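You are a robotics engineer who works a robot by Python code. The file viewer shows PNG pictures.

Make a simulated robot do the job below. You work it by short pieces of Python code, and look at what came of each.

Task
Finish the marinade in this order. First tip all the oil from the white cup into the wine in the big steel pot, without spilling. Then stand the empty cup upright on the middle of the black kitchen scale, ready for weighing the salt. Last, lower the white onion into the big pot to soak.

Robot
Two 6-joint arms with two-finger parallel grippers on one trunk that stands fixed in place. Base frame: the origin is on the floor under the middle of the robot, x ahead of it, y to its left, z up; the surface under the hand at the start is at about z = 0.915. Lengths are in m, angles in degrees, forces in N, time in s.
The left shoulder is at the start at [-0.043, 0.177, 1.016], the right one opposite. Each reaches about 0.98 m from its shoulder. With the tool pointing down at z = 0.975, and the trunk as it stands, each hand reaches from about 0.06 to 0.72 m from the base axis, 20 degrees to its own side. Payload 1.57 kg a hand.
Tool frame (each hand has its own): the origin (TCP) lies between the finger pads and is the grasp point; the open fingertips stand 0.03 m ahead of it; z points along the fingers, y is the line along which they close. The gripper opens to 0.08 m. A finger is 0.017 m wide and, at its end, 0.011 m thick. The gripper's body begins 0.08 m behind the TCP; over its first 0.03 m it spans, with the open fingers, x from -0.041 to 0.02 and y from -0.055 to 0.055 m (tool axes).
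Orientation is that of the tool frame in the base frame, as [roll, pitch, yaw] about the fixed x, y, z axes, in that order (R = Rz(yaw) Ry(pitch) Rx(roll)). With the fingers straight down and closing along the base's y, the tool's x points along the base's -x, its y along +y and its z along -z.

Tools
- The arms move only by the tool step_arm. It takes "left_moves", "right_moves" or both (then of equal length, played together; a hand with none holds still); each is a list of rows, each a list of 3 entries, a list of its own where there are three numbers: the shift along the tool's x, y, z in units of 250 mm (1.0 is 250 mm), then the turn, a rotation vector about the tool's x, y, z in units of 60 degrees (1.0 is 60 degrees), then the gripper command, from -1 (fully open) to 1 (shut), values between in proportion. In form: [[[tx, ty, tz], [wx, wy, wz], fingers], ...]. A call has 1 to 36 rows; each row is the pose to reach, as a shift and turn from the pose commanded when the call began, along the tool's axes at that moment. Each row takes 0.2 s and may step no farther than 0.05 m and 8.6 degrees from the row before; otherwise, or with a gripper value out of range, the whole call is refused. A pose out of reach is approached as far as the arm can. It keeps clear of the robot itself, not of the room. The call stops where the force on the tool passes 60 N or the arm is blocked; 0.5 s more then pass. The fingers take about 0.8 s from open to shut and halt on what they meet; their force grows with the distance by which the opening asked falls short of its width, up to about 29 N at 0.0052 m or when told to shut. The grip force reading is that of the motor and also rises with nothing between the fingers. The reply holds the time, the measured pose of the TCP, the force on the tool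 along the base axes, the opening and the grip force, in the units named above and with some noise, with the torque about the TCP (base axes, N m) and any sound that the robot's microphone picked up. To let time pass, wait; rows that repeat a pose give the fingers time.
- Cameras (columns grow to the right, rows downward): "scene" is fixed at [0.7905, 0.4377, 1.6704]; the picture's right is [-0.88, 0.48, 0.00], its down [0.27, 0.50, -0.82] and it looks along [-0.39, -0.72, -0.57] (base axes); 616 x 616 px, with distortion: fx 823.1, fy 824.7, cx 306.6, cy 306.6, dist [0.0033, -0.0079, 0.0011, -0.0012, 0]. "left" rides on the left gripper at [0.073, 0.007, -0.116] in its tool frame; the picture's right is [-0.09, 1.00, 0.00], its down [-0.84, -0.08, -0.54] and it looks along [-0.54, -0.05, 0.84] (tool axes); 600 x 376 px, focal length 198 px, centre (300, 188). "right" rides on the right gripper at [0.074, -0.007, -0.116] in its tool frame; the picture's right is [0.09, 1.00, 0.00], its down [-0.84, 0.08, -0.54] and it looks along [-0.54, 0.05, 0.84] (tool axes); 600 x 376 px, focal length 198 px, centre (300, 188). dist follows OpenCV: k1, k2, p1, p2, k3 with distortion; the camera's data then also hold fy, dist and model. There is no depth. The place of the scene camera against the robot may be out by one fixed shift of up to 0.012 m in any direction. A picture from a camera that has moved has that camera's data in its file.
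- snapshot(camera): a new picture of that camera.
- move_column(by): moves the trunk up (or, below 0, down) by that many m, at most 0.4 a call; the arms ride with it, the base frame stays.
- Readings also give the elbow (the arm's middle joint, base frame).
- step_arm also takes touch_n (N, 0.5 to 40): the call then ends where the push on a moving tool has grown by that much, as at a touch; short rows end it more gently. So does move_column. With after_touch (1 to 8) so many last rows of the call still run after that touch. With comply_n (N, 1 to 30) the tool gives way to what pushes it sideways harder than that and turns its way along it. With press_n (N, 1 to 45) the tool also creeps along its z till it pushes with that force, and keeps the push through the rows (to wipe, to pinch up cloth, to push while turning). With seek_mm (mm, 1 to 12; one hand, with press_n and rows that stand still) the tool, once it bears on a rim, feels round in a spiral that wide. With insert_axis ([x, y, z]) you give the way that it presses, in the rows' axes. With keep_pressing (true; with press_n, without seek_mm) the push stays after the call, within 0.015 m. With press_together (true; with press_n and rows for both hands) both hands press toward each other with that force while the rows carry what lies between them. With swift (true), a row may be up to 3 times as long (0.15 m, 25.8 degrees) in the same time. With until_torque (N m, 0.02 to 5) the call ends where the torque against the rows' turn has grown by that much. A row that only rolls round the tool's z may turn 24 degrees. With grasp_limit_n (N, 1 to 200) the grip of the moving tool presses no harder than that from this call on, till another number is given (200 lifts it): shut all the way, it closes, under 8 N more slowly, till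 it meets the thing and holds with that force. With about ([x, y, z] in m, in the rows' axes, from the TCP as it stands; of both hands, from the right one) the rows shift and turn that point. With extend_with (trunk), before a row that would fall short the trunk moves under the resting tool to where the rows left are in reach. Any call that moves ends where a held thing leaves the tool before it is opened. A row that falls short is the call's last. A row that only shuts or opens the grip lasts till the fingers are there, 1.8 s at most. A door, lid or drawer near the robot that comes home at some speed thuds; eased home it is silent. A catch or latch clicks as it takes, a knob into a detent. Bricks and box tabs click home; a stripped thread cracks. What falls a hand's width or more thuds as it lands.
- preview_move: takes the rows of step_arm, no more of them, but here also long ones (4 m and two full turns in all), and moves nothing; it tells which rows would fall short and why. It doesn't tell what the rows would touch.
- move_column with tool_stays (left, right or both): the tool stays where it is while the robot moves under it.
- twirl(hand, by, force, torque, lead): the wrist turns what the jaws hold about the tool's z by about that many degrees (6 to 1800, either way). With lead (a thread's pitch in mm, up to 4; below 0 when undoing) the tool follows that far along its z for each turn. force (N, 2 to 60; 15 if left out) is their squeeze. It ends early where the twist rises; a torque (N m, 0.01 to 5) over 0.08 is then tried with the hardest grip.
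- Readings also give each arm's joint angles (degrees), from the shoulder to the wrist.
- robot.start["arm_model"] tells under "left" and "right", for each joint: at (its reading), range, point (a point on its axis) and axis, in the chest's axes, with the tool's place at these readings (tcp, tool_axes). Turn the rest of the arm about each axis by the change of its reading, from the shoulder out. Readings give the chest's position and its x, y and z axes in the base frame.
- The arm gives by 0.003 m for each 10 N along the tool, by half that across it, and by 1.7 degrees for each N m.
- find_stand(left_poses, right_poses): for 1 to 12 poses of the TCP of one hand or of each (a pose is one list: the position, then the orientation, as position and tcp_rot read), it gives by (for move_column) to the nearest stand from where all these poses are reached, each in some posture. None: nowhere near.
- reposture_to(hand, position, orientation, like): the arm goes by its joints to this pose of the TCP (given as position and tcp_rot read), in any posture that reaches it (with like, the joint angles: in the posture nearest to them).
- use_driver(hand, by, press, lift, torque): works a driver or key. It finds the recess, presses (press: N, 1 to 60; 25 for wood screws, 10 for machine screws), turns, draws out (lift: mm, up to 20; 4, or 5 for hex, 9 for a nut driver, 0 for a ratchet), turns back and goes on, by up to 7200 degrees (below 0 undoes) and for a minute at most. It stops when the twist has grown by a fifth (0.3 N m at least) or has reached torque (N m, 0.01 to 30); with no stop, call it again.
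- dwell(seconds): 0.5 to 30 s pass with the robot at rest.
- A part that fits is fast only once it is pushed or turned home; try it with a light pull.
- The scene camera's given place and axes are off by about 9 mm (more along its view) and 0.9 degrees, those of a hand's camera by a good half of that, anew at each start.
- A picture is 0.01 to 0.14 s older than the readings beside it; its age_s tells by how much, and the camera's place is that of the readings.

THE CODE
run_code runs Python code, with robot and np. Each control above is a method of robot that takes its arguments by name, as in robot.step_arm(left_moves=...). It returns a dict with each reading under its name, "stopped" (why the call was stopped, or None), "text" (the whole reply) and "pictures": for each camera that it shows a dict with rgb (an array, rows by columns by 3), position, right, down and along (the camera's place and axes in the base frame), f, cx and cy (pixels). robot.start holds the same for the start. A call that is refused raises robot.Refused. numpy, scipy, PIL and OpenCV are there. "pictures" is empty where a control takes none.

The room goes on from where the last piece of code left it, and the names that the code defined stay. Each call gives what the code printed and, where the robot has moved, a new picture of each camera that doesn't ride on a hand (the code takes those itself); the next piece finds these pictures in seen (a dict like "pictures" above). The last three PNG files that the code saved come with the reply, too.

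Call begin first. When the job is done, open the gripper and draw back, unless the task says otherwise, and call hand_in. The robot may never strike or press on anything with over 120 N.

Request:
begin()

```text
The code runs in /workdir/runs/start0.
time_s: 0.0
left_position: [0.2815, -0.0553, 1.3676]
left_tcp_rot: [-180.0, 0.0, -180.0]
left_ft_force: [-0.8, 0.5, -0.5]
left_wrist_torque: [-0.01, -0.01, 0.0]
left_gripper_width: 0.0796
left_gripper_force: 0.1
left_joint angles: [-42.2, 13.8, 0.0, 30.6, -4.6, 84.9, 42.4]
left_elbow: [0.0555, 0.1182, 1.3389]
right_position: [0.2835, -0.3451, 1.3669]
right_tcp_rot: [180.0, -0.1, -180.0]
right_ft_force: [-0.1, -0.1, 0.1]
right_wrist_torque: [-0.01, -0.02, -0.02]
right_gripper_width: 0.08
right_gripper_force: 0.1
right_joint angles: [33.5, 5.6, 0.0, 33.3, 3.8, 84.3, -33.7]
right_elbow: [0.0249, -0.1958, 1.355]
trunk travel left (down, up): [-0.296, 0.032]
chest position: [-0.0724, -0.0003, 1.0202]
chest axes: [[0.9929, 0.0002, -0.1193], [-0.0002, 1.0, 0.0], [0.1193, 0.0, 0.9929]]
at 0 s; pictures: scene
```

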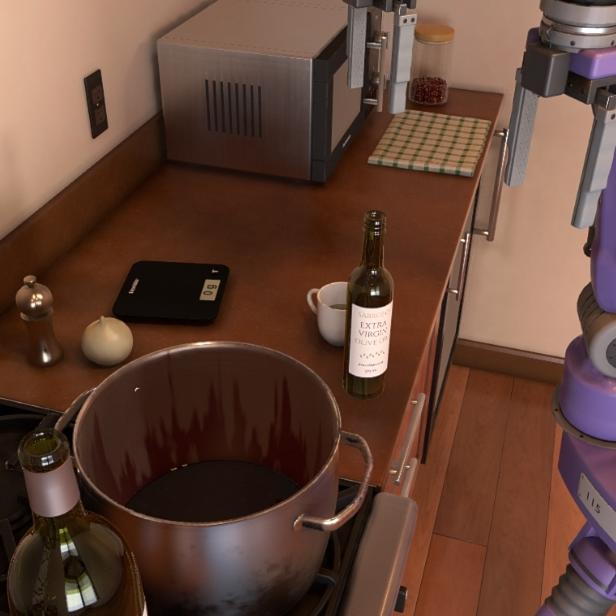

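```python
from PIL import Image
import cv2, json
def save(p,name,scale=1):
    im=Image.fromarray(p['rgb'])
    if scale!=1: im=im.resize((int(im.width*scale),int(im.height*scale)),Image.LANCZOS)
    im.save(name)
print(robot.start.keys())
for k,v in robot.start.items():
    if k not in('pictures','text'): print(k,v)
S0=robot.start['pictures']['scene']
print({k:v for k,v in S0.items() if k!='rgb'})
L0=robot.snapshot(camera='left'); R0=robot.snapshot(camera='right')
print(L0.keys())
L0=L0['pictures']['left'];R0=R0['pictures']['right']
print({k:v for k,v in L0.items() if k!='rgb'})
print({k:v for k,v in R0.items() if k!='rgb'})
save(L0,'l.png',2);save(R0,'r.png',2);save(S0,'s.png',2)
```

```text
dict_keys(['stopped', 'text', 'time_s', 'left_position', 'left_tcp_rot', 'left_ft_force', 'left_wrist_torque', 'left_gripper_width', 'left_gripper_force', 'left_joint angles', 'left_elbow', 'right_position', 'right_tcp_rot', 'right_ft_force', 'right_wrist_torque', 'right_gripper_width', 'right_gripper_force', 'right_joint angles', 'right_elbow', 'trunk travel left (down, up)', 'chest position', 'chest axes', 'pictures', 'arm_model'])
stopped None
time_s 0.0
left_position [0.2815, -0.0553, 1.3676]
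left_tcp_rot [-180.0, 0.0, -180.0]
left_ft_force [-0.8, 0.5, -0.5]
left_wrist_torque [-0.01, -0.01, 0.0]
left_gripper_width 0.0796
left_gripper_force 0.1
left_joint angles [-42.2, 13.8, 0.0, 30.6, -4.6, 84.9, 42.4]
left_elbow [0.0555, 0.1182, 1.3389]
right_position [0.2835, -0.3451, 1.3669]
right_tcp_rot [180.0, -0.1, -180.0]
right_ft_force [-0.1, -0.1, 0.1]
right_wrist_torque [-0.01, -0.02, -0.02]
right_gripper_width 0.08
right_gripper_force 0.1
right_joint angles [33.5, 5.6, 0.0, 33.3, 3.8, 84.3, -33.7]
right_elbow [0.0249, -0.1958, 1.355]
trunk travel left (down, up) [-0.296, 0.032]
chest position [-0.0724, -0.0003, 1.0202]
chest axes [[0.9929, 0.0002, -0.1193], [-0.0002, 1.0, 0.0], [0.1193, 0.0, 0.9929]]
arm_model {'left': {'at': [-42.21, 13.79, 0.0, 30.58, -4.61, 84.93, 42.42], 'range': [[-129.0, 129.0], [-52.0, 84.0], [0.0, 0.0], [28.0, 167.0], [-164.0, 164.0], [-115.0, 115.0], [-172.0, 172.0]], 'point': [[0.03, 0.1766, -0.1619], [0.03, 0.1766, 0.0], [0.0482, 0.1601, 0.1], [0.0906, 0.1216, 0.3333], [0.21, 0.0133, 0.606], [0.2841, -0.0539, 0.606], [0.2918, -0.0539, 0.5415]], 'axis': [[0.0, 0.0, 1.0], [0.0, 0.0, 0.0], [0.0, 0.0, 0.0], [0.0, 0.0, 0.0], [-0.7407, 0.6718, 0.0], [0.6697, 0.7383, 0.0804], [-0.1193, 0.0, 0.9929]], 'slides': [False, False, False, False, False, False, False], 'tcp': [0.3103, -0.0539, 0.3876], 'tool_axes': [[-0.9929, -0.0001, -0.1193], [-0.0001, 1.0, -0.0001], [0.1193, 0.0, -0.9929]]}, 'right': {'at': [33.47, 5.59, 0.0, 33.31, 3.79, 84.28, -33.67], 'range': [[-129.0, 129.0], [-52.0, 84.0], [0.0, 0.0], [28.0, 167.0], [-164.0, 164.0], [-115.0, 115.0], [-172.0, 172.0]], 'point': [[0.03, -0.1766, -0.1619], [0.03, -0.1766, 0.0], [0.0384, -0.1821, 0.1025], [0.0579, -0.195, 0.3416], [0.203, -0.2909, 0.6063], [0.2865, -0.3461, 0.6063], [0.2942, -0.3461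, 0.5418]], 'axis': [[0.0, 0.0, -1.0], [0.0, 0.0, 0.0], [0.0, 0.0, 0.0], [0.0, 0.0, 0.0], [0.8342, -0.5514, 0.0], [0.5502, 0.8324, 0.0661], [0.1195, -0.0001, -0.9928]], 'slides': [False, False, False, False, False, False, False], 'tcp': [0.3127, -0.3461, 0.3879], 'tool_axes': [[-0.9928, -0.0002, -0.1195], [-0.0002, 1.0, -0.0001], [0.1195, -0.0001, -0.9928]]}}
{'position': array([0.7905, 0.4377, 1.6704]), 'right': array([-0.8792,  0.4764,  0.    ]), 'down': array([ 0.2709,  0.5   , -0.8226]), 'along': array([-0.3919, -0.7232, -0.5686]), 'f': 823.1, 'cx': 306.6, 'cy': 306.6, 'fy': 824.7, 'dist': array([ 0.0033, -0.0079,  0.0011, -0.0012,  0.    ]), 'model': 'radial', 'age_s': 0.071}
dict_keys(['stopped', 'text', 'taken', 'pictures'])
{'position': array([ 0.2081, -0.0472,  1.485 ]), 'right': array([ 0.09  ,  0.996 , -0.0013]), 'down': array([ 0.8373, -0.0749,  0.5415]), 'along': array([ 0.5392, -0.0499, -0.8407]), 'f': 197.8, 'cx': 300.0, 'cy': 188.0, 'age_s': 0.04}
{'position': array([ 0.2108, -0.3528,  1.4808]), 'right': array([-9.230e-02,  9.957e-01,  7.000e-04]), 'down': array([0.8356, 0.0771, 0.5439]), 'along': array([ 0.5415,  0.0509, -0.8392]), 'f': 197.8, 'cx': 300.0, 'cy': 188.0, 'age_s': 0.022}
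at 0 s; pictures: l.png, r.png, s.png
```

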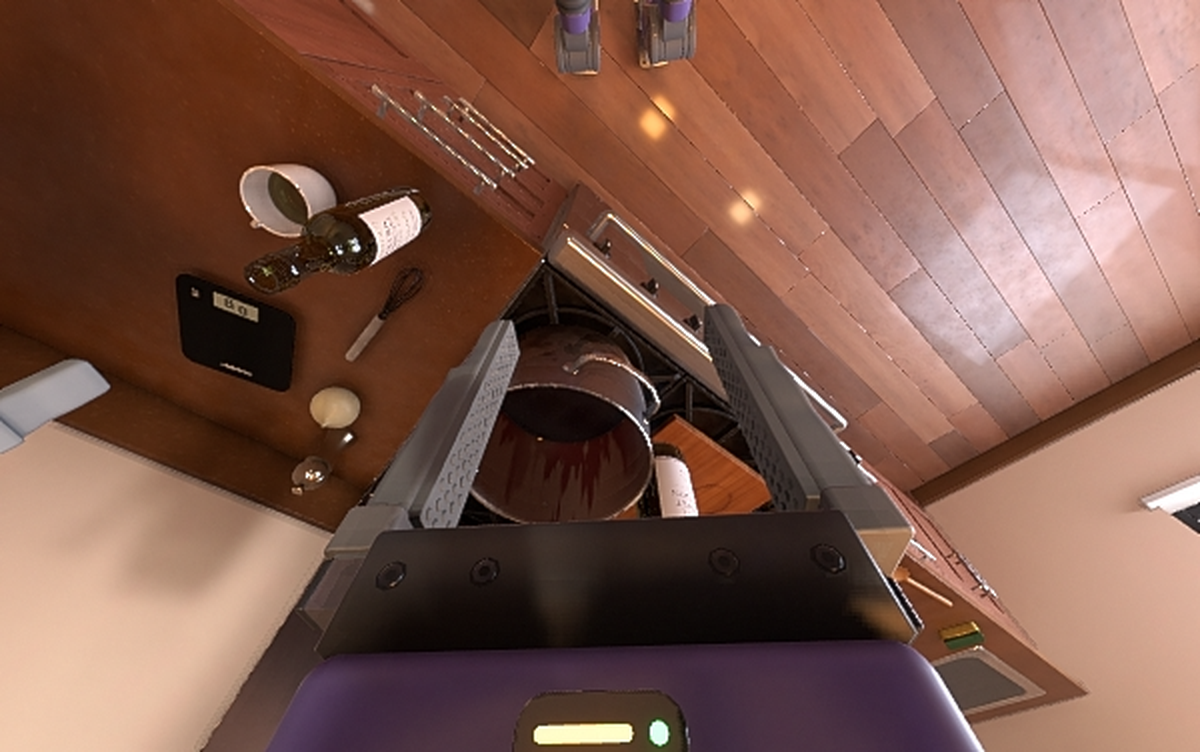

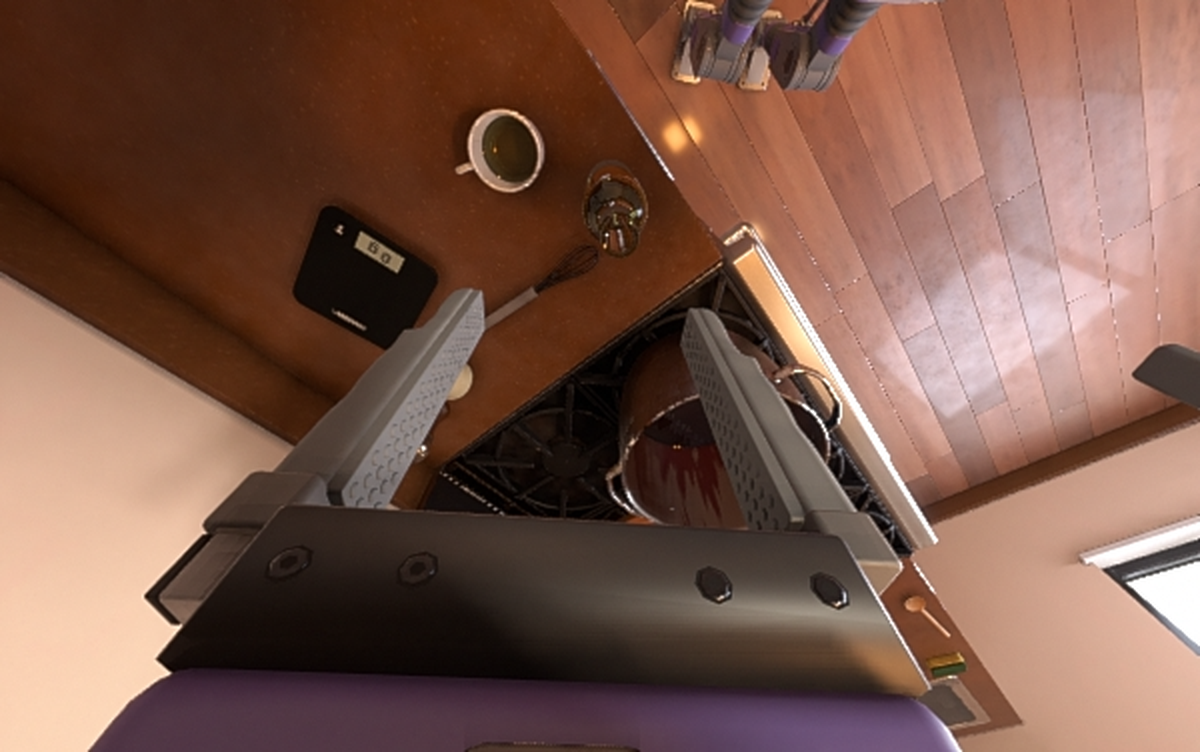

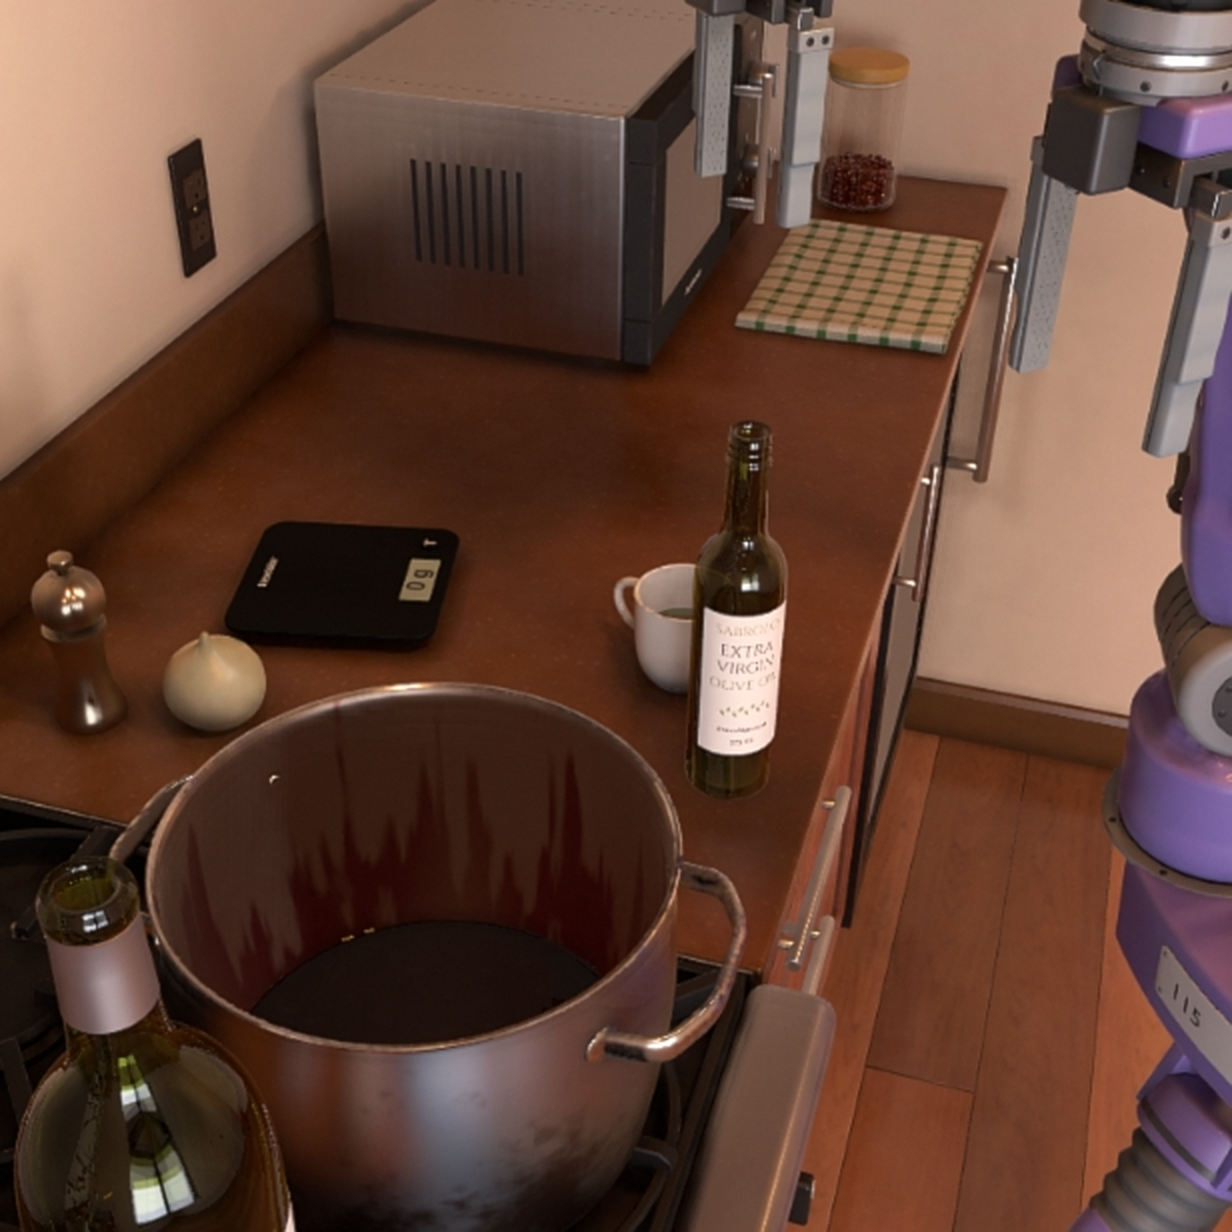

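```python
from scipy.spatial.transform import Rotation as Rot
from scipy.optimize import least_squares
def ray(p,u,v):
    x=(u-p['cx'])/p['f']; y=(v-p['cy'])/p.get('fy',p['f'])
    if 'dist' in p:
        K=np.array([[p['f'],0,p['cx']],[0,p['fy'],p['cy']],[0,0,1]])
        x,y=cv2.undistortPoints(np.array([[[u,v]]],float),K,np.array(p['dist']))[0,0]
    d=np.array(p['along'])+x*np.array(p['right'])+y*np.array(p['down'])
    return np.array(p['position']),d/np.linalg.norm(d)
def proj(p,X):
    X=np.atleast_2d(X)-np.array(p['position'])
    z=X@p['along']; x=X@p['right']/z; y=X@p['down']/z
    if 'dist' in p:
        k1,k2,p1,p2,k3=p['dist']; r2=x*x+y*y; g=1+k1*r2+k2*r2*r2
        x,y=x*g+2*p1*x*y+p2*(r2+2*x*x), y*g+p1*(r2+2*y*y)+2*p2*x*y
    return np.c_[p['cx']+p['f']*x,p['cy']+p.get('fy',p['f'])*y]
def onz(p,u,v,z):
    o,d=ray(p,u,v); return o+d*(z-o[2])/d[2]
def tri(*obs):
    A=np.zeros((3,3));b=np.zeros(3);rs=[]
    for p,u,v in obs:
        o,d=ray(p,u,v);M=np.eye(3)-np.outer(d,d);A+=M;b+=M@o;rs.append((o,M))
    X=np.linalg.solve(A,b)
    return X.round(4),[round(float(np.linalg.norm(M@(X-o))),4) for o,M in rs]
def crop(p,box,name,s=6):
    im=Image.fromarray(p['rgb']).crop(box); im=im.resize((im.width*s,im.height*s),Image.BICUBIC); im.save(name)
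h=lambda p,u,v:(p,u/2-.25,v/2-.25)
print('oil top',tri(h(S0,750,432),h(L0,264,277),h(R0,619,238)))
print('cup rim',tri(h(L0,275,201),h(R0,506,151)))
print('cup handle',tri(h(S0,620,590),h(L0,254,226),h(R0,460,171)))
print('onion',tri(h(S0,214,683),h(L0,335,407)))
print('mill top',tri(h(S0,60,560),h(L0,298,490)))
print('scale disp',tri(h(S0,420,580),h(L0,236,306),h(R0,379,252)))
print('scale logo',tri(h(S0,268,572),h(L0,236,370),h(R0,349,320)))
print('pot handle',tri(h(S0,597,1045),h(L0,650,412)))
for n,uv in dict(a=(270,520),b=(462,530),c=(428,645),d=(220,633)).items(): print(n,onz(*h(S0,*uv),0.93))
# pot rim
pts=[(147,880),(190,778),(290,710),(420,683),(540,703),(640,770),(682,860),(660,935),(560,1015),(400,1049),(270,1025),(180,960)]
lp=[(520,386),(560,385),(610,398),(645,435),(651,470),(635,505),(480,500),(510,518)]
rp=[(621,470),(632,437),(660,412),(690,400),(820,425),(828,450),(635,505)]
def fitcirc(obs,x0):
    def f(x):
        r=[]
        for p,P in obs:
            for u,v in P:
                X=onz(*h(p,u,v),x[2]); r.append(np.hypot(*(X[:2]-x[:2]))-x[3])
        return r
    s=least_squares(f,x0);return s.x.round(4),np.round(s.fun,4)
print(fitcirc([(S0,pts),(L0,lp),(R0,rp)],[.5,0,1.1,.12]))
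print(fitcirc([(S0,pts),(L0,lp)],[.5,0,1.1,.12]))
crop(R0,(200,30,360,170),'a.png',7);crop(L0,(80,60,240,260),'b.png',6);crop(S0,(280,190,420,420),'c.png',5)
```

```text
oil top (array([ 0.2837, -0.3278,  1.1758]), [0.0048, 0.0048, 0.0041])
cup rim (array([ 0.2525, -0.4587,  0.9535]), [0.0017, 0.0017])
cup handle (array([ 0.277 , -0.5102,  0.9478]), [0.0051, 0.0051, 0.0052])
onion (array([ 0.5861, -0.552 ,  0.9351]), [0.0046, 0.0046])
mill top (array([ 0.6689, -0.5889,  1.0463]), [0.0051, 0.0051])
scale disp (array([ 0.3934, -0.6405,  0.9154]), [0.0046, 0.0095, 0.0082])
scale logo (array([ 0.5018, -0.7045,  0.9206]), [0.0043, 0.0104, 0.0089])
pot handle (array([ 0.5461, -0.0165,  1.0647]), [0.0074, 0.0074])
a [ 0.47286557 -0.76969866  0.93      ]
b [ 0.33425786 -0.67597022  0.93      ]
c [ 0.42595374 -0.53494079  0.93      ]
d [ 0.56165253 -0.62673516  0.93      ]
(array([ 0.5855, -0.1505,  1.1047,  0.133 ]), array([-0.0022,  0.0009,  0.0028,  0.0017, -0.0032, -0.0052,  0.0014,
        0.0038,  0.0016, -0.0026, -0.0051, -0.0057, -0.0035, -0.0028,
        0.0027,  0.0021,  0.0038,  0.0102, -0.0073, -0.0045,  0.0061,
        0.0063,  0.0028, -0.0028, -0.004 , -0.0016,  0.0043]))
(array([ 0.5848, -0.1446,  1.1092,  0.1309]), array([ 0.0014,  0.0043,  0.0053,  0.0029, -0.0034, -0.0065, -0.0002,
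        0.0025,  0.0012, -0.0016, -0.0029, -0.0025,  0.0013,  0.0003,
        0.0031, -0.0006, -0.0009,  0.0046, -0.0043, -0.0041]))
at 0 s; pictures: a.png, b.png, c.png
```

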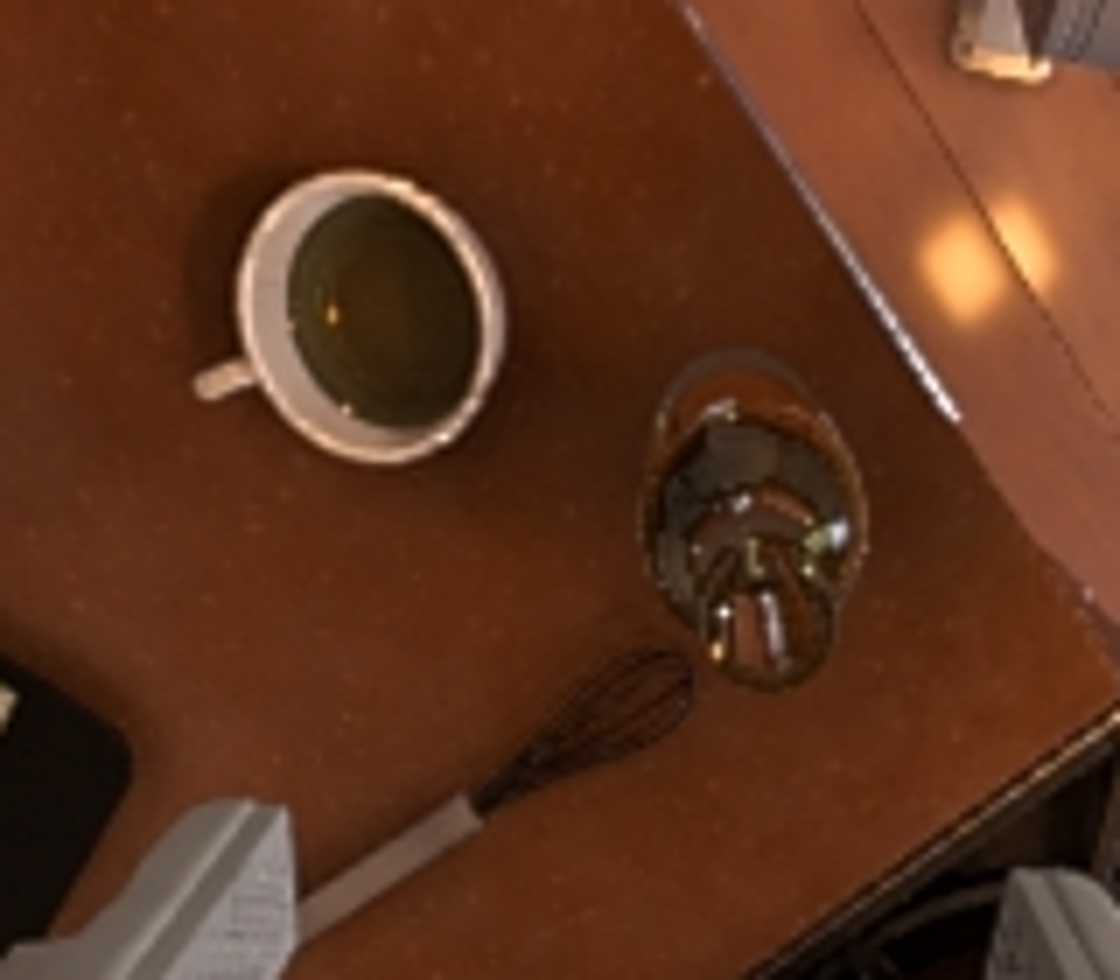

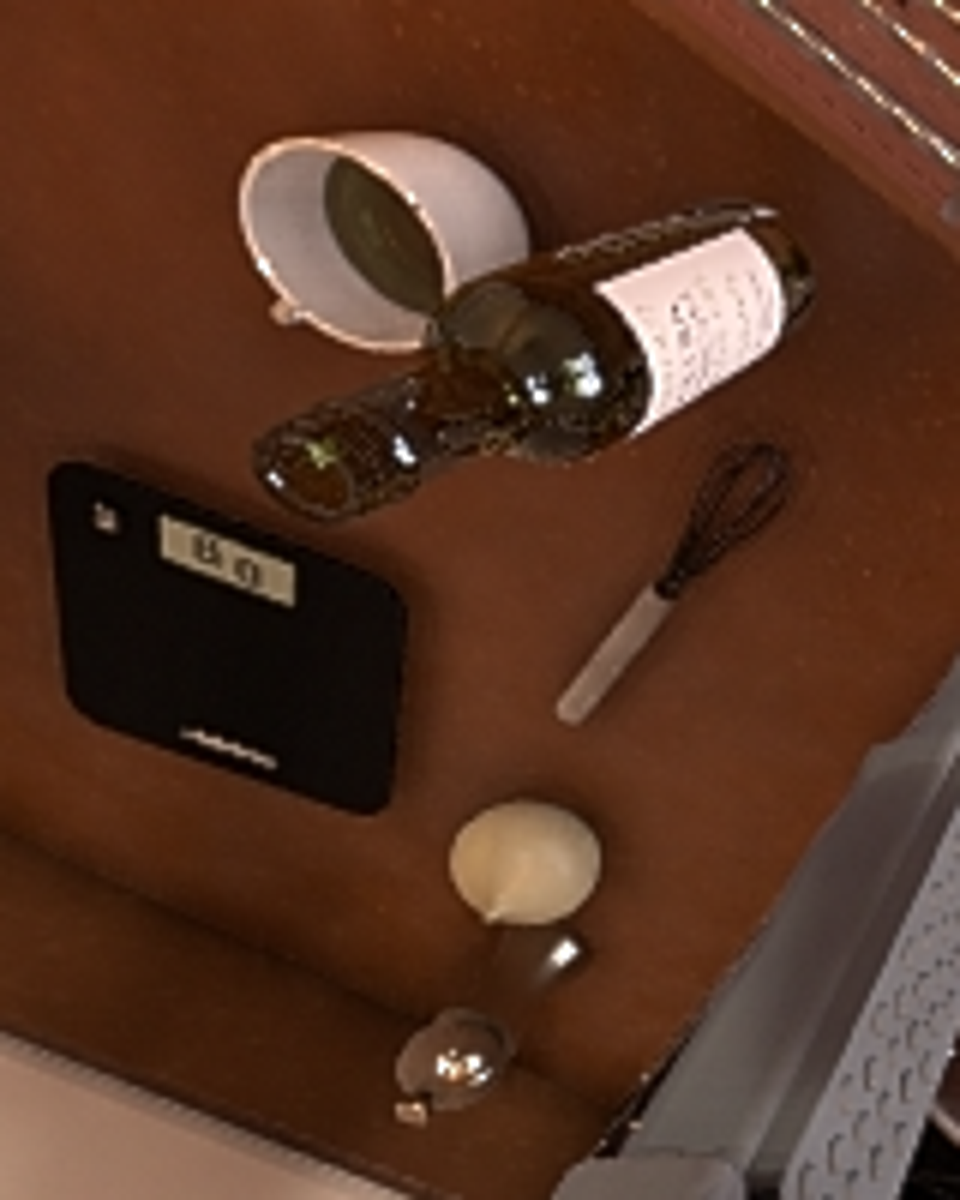

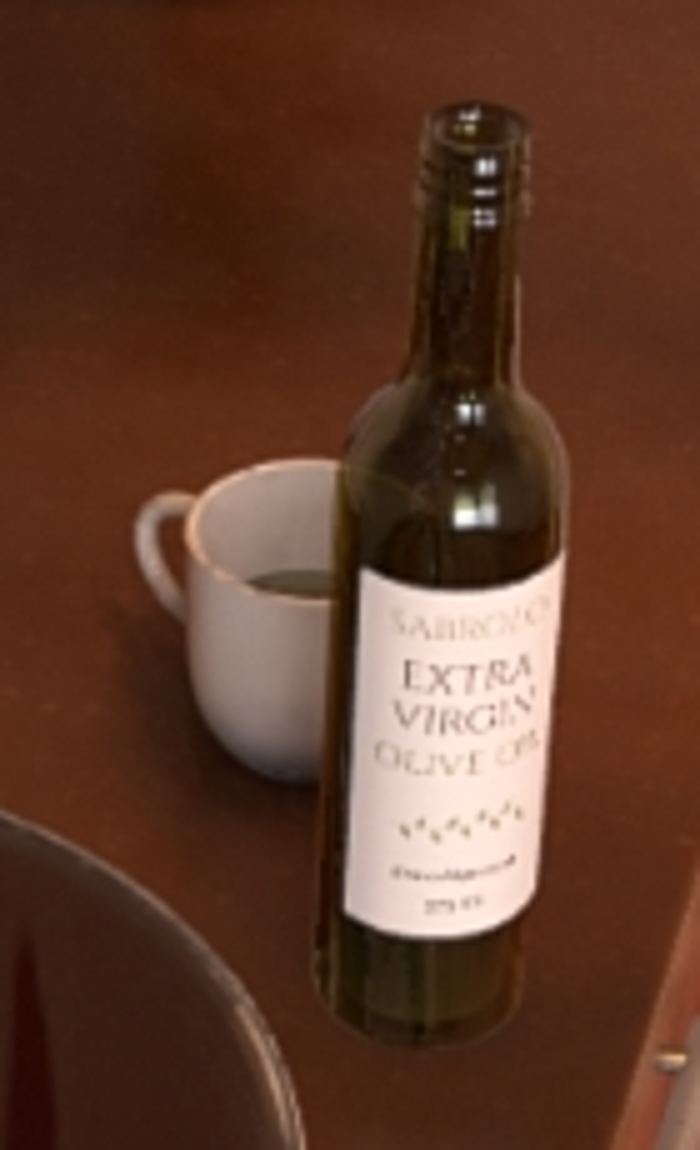

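```python
ST=dict(robot.start)
def upd(r):
    for k,v in r.items():
        if k.startswith('left_') or k.startswith('right_') or k.startswith('chest') or k.startswith('trunk') or k=='time_s': ST[k]=v
def rpy(a): return Rot.from_euler('xyz',a,degrees=True)
def meas(hand): return np.array(ST[hand+'_position'],float),rpy(ST[hand+'_tcp_rot'])
CMD={'left':(np.array(ST['left_position']),rpy([180,0,180])),'right':(np.array(ST['right_position']),rpy([180,0,180]))}
GR={'left':-1.,'right':-1.}
def torows(hand,poses,g=None):
    p0,R0_=CMD[hand]; rows=[]
    for i,(p,R) in enumerate(poses):
        gg=GR[hand] if g is None else (g[i] if hasattr(g,'__len__') else g)
        rows.append([(R0_.inv().apply(np.array(p)-p0)/.25).tolist(),((R0_.inv()*R).as_rotvec()/np.radians(60)).tolist(),float(gg)])
    return rows
def interp(a,b,ds=.03,da=6,ease=False,nmin=1):
    (p0,Ra),(p1,Rb)=a,b; p1=np.array(p1,float)
    rv=(Ra.inv()*Rb).as_rotvec()
    k=1.571 if ease else 1
    n=max(nmin,int(np.ceil(k*max(np.linalg.norm(p1-p0)/ds,np.degrees(np.linalg.norm(rv))/da))))
    ts=np.arange(1,n+1)/n
    if ease: ts=(1-np.cos(np.pi*ts))/2
    return [(p0+(p1-p0)*t,Ra*Rot.from_rotvec(rv*t)) for t in ts]
def show(r,hand):
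    print('t',r.get('time_s'),'stop',r['stopped'],'pos',r[hand+'_position'],'rot',r[hand+'_tcp_rot'],'F',r[hand+'_ft_force'],'T',r[hand+'_wrist_torque'],'w',r[hand+'_gripper_width'],'gf',r[hand+'_gripper_force'],'q',r[hand+'_joint angles'],'elb',r[hand+'_elbow'])
    for l in r['text'].split('\n'):
        if not (l.startswith('left_') or l.startswith('right_') or l.startswith('time_s') or l.startswith('chest') or l.startswith('trunk travel')): print('   >',l)
def run(hand,poses,g=None,quiet=False,**kw):
    r=None
    for i in range(0,len(poses),36):
        ch=poses[i:i+36]; gg=g[i:i+36] if hasattr(g,'__len__') else g
        rows=torows(hand,ch,gg)
        r=robot.step_arm(**{hand+'_moves':rows},**kw); upd(r); GR[hand]=rows[-1][2]
        pm,Rm=meas(hand)
        err=np.linalg.norm(pm-ch[-1][0]); ea=np.degrees((Rm.inv()*ch[-1][1]).magnitude())
        if r['stopped'] or err>.008 or ea>3:
            CMD[hand]=(pm,Rm); print('!! short',round(err,4),round(ea,1)); show(r,hand); r['short']=True; return r
        CMD[hand]=(np.array(ch[-1][0],float),ch[-1][1])
    if not quiet: show(r,hand)
    r['short']=False
    return r
def go(hand,p,R=None,ds=.03,da=6,ease=False,g=None,**kw):
    R=CMD[hand][1] if R is None else R
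    return run(hand,interp(CMD[hand],(p,R),ds,da,ease),g,**kw)
def prev(hand,poses):
    r=robot.preview_move(**{hand+'_moves':torows(hand,poses)}); print(r['text']); return r
def snap(c): return robot.snapshot(camera=c)['pictures'][c]
def down(yaw): return Rot.from_euler('z',yaw,degrees=True)*rpy([180,0,180])
V=[]
def look(hand='right'):
    p=snap(hand); p['tcp']=meas(hand); p['hand']=hand; V.append(p); return p
R0['tcp']=meas('right');L0['tcp']=meas('left')
prev('right',[([.25,-.50,1.30],down(0)),([.25,-.50,1.18],down(0))])
go('right',[.25,-.52,1.33],down(0))
p=look(); save(p,'a.png',2)
```

```text
every row is in reach
t 1.9 stop None pos [0.2499, -0.5226, 1.3297] rot [179.9, 0.0, -180.0] F [-0.6, -0.2, 0.0] T [-0.03, 0.0, -0.01] w 0.08 gf 0.1 q [56.6, 17.9, 0.0, 41.1, 5.8, 86.3, -56.9] elb [0.0521, -0.2653, 1.3328]
   > right joints allow a turn about the tool's z of: [220.0, -110.0]
at 2 s; pictures: scene, a.png
```

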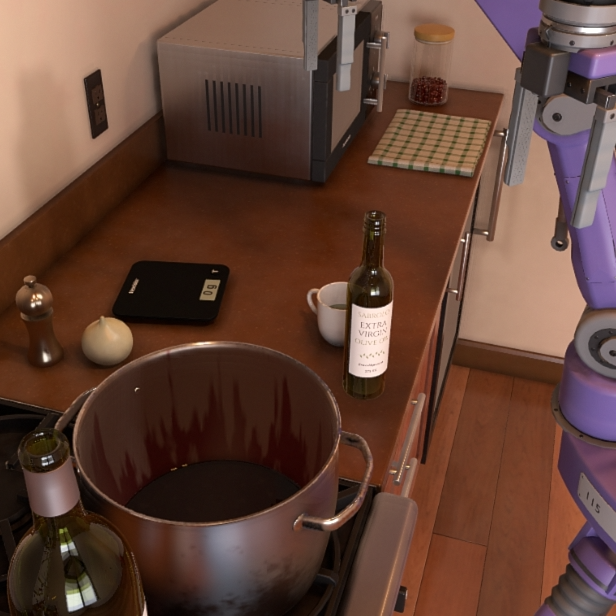

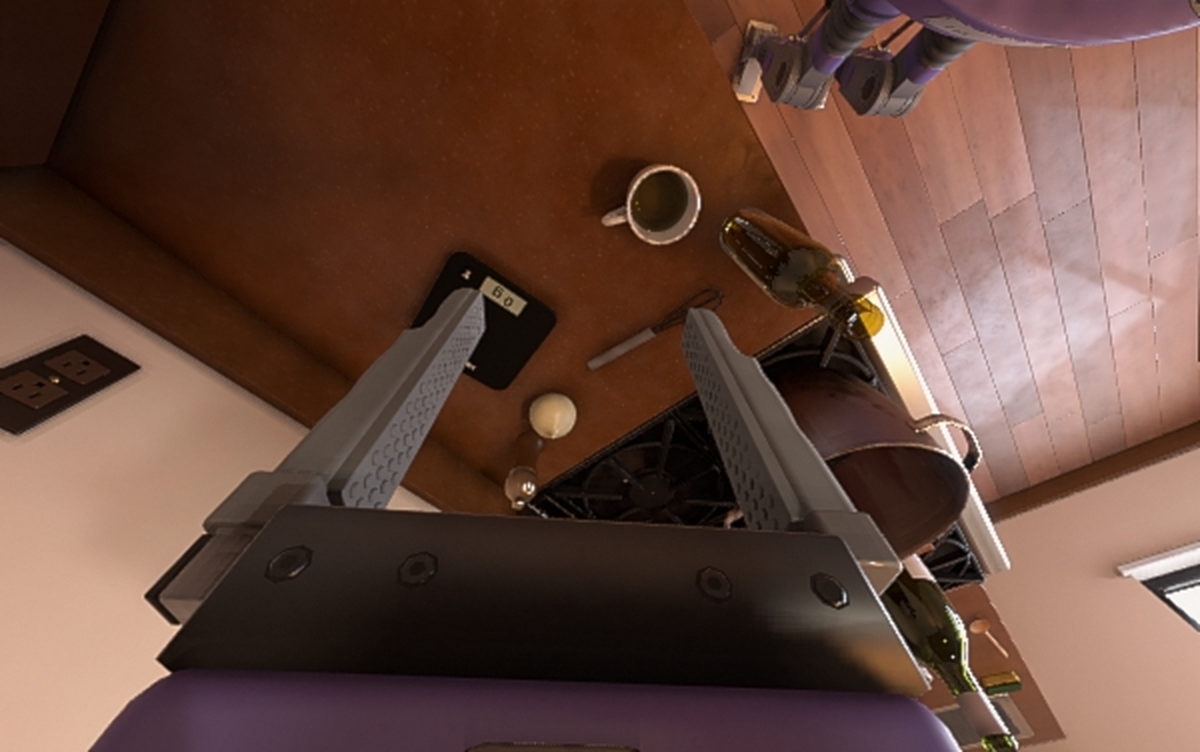

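```python
go('right',[.27,-.50,1.09],down(0)); robot.dwell(seconds=.5)
p=look(); save(p,'a.png',2)
go('right',[.20,-.56,1.07],down(0)); r=robot.dwell(seconds=.5); upd(r); show(r,'right')
p=look(); save(p,'b.png',2)
go('right',[.36,-.48,1.07],down(0)); r=robot.dwell(seconds=.5); upd(r); show(r,'right')
p=look(); save(p,'c.png',2)
```

```text
t 4.2 stop None pos [0.2699, -0.5006, 1.0897] rot [180.0, -0.1, -180.0] F [-0.6, 0.1, 0.7] T [0.01, -0.01, -0.02] w 0.08 gf 0.1 q [49.6, 1.6, 0.0, 92.4, 5.2, 85.5, -49.8] elb [0.0057, -0.1858, 1.356]
   > right joints allow a turn about the tool's z of: [220.0, -120.0]
t 5.9 stop None pos [0.2008, -0.56, 1.0698] rot [179.9, 0.0, -180.0] F [0.7, 0.4, 0.0] T [0.02, -0.01, -0.02] w 0.08 gf 0.1 q [61.6, 3.8, 0.0, 97.4, 6.2, 86.8, -61.8] elb [0.007, -0.1969, 1.3555]
   > right joints allow a turn about the tool's z of: [230.0, -110.0]
t 6.4 stop None pos [0.2012, -0.5603, 1.0696] rot [180.0, -0.1, -180.0] F [0.2, 0.3, -0.7] T [-0.01, 0.0, 0.02] w 0.08 gf 0.1 q [61.5, 3.9, 0.0, 97.4, 6.0, 86.7, -61.7] elb [0.007, -0.1969, 1.3555]
t 8.0 stop None pos [0.3605, -0.4826, 1.0697] rot [-179.9, -0.2, -180.0] F [0.3, -0.5, 0.1] T [0.01, 0.02, 0.03] w 0.08 gf 0.0 q [39.6, 10.3, 0.0, 93.1, 4.3, 84.8, -39.8] elb [0.0437, -0.2156, 1.3484]
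   > right joints allow a turn about the tool's z of: [210.0, -130.0]
t 8.5 stop None pos [0.3602, -0.4811, 1.0696] rot [180.0, -0.1, -180.0] F [0.0, -0.1, -1.3] T [0.01, 0.0, 0.0] w 0.08 gf 0.0 q [39.7, 10.3, 0.0, 93.1, 4.4, 84.7, -40.0] elb [0.0444, -0.2146, 1.3469]
at 8 s; pictures: scene, a.png, b.png, c.png
```

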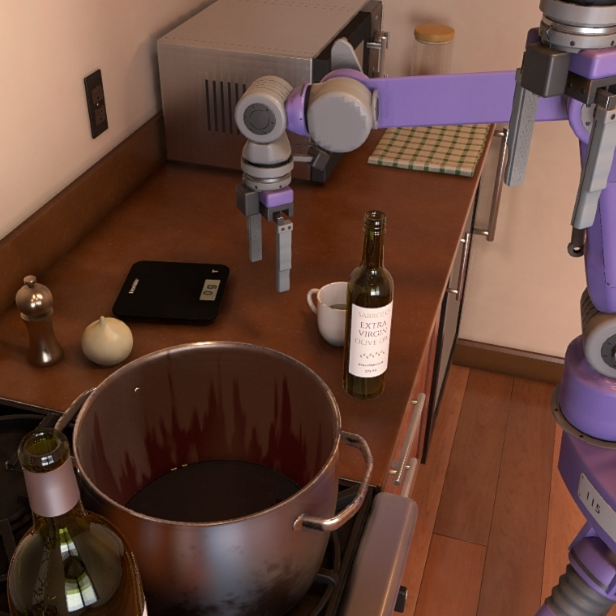

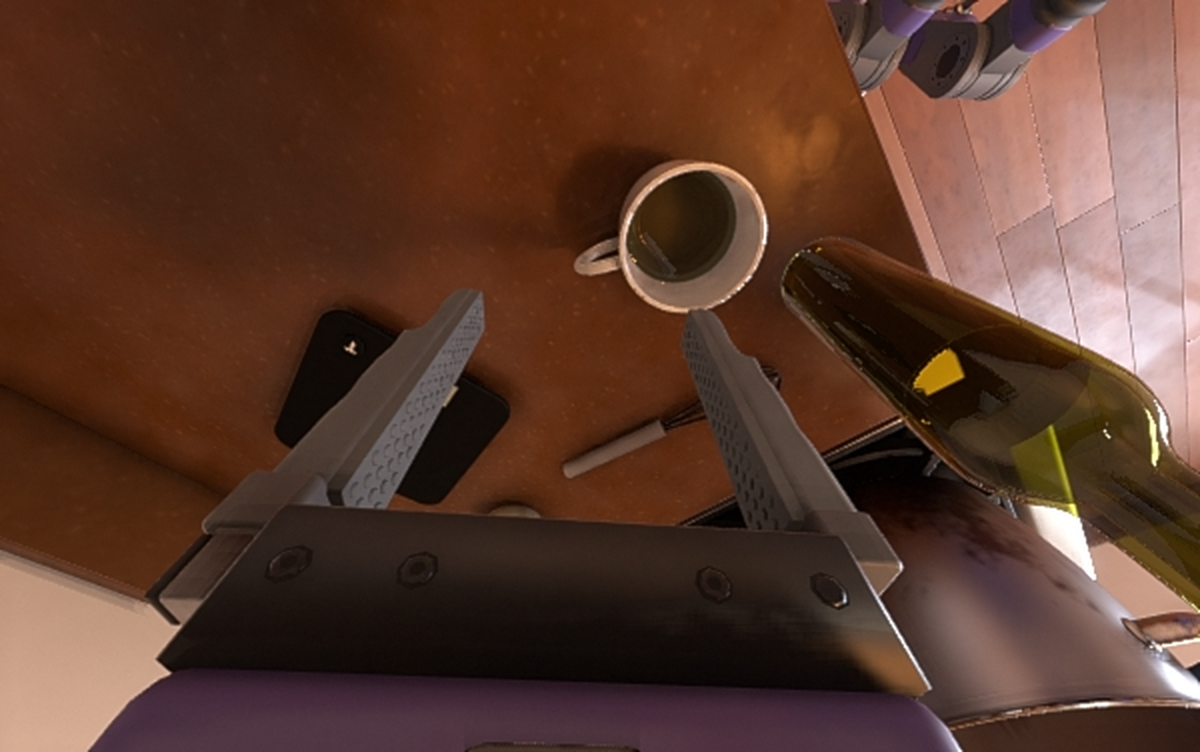

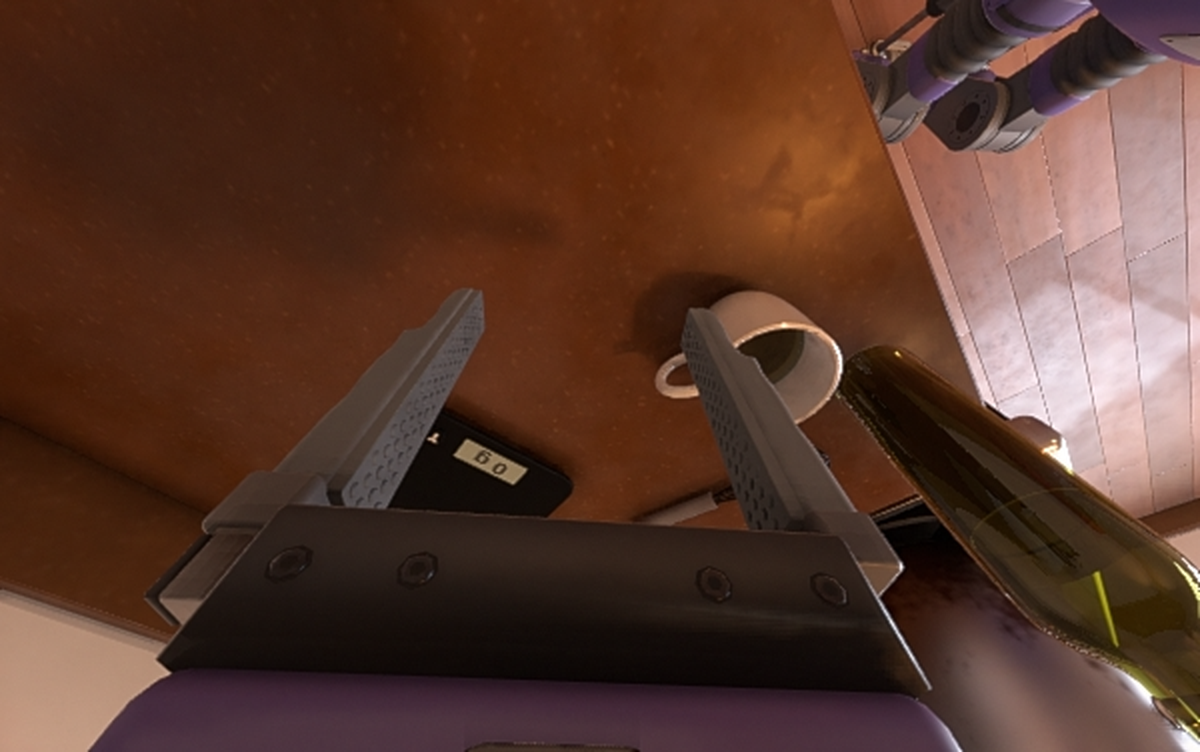

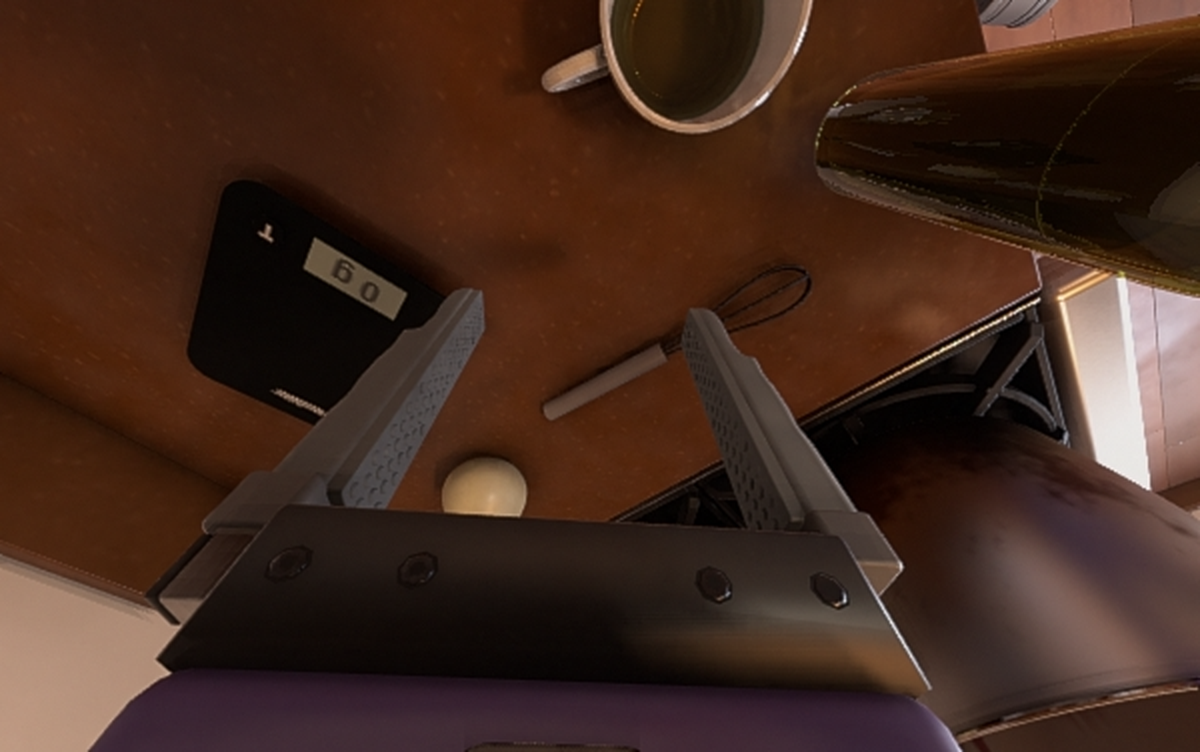

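```python
crop(V[1],(280,70,400,170),'a.png',9);crop(V[2],(315,130,435,225),'b.png',9);crop(V[3],(260,0,420,80),'c.png',8)
for v in V: print(v['position'],v['right'],v['down'],v['along'],v['age_s'])
```

```text
[ 0.178  -0.5286  1.4453] [-0.0944  0.9955  0.0022] [0.8372 0.0783 0.5412] [ 0.5386  0.0529 -0.8409] 0.049
[ 0.1977 -0.5068  1.2066] [-9.420e-02  9.955e-01  4.000e-04] [0.8358 0.0789 0.5434] [ 0.541   0.0515 -0.8395] 0.043
[ 0.1266 -0.5675  1.1855] [-0.0921  0.9957 -0.0016] [0.8374 0.0783 0.5411] [ 0.5389  0.0484 -0.841 ] 0.037
[ 0.2855 -0.4873  1.1854] [-0.0925  0.9957 -0.0024] [0.8367 0.079  0.542 ] [ 0.5399  0.0482 -0.8404] 0.029
at 8 s; pictures: a.png, b.png, c.png
```

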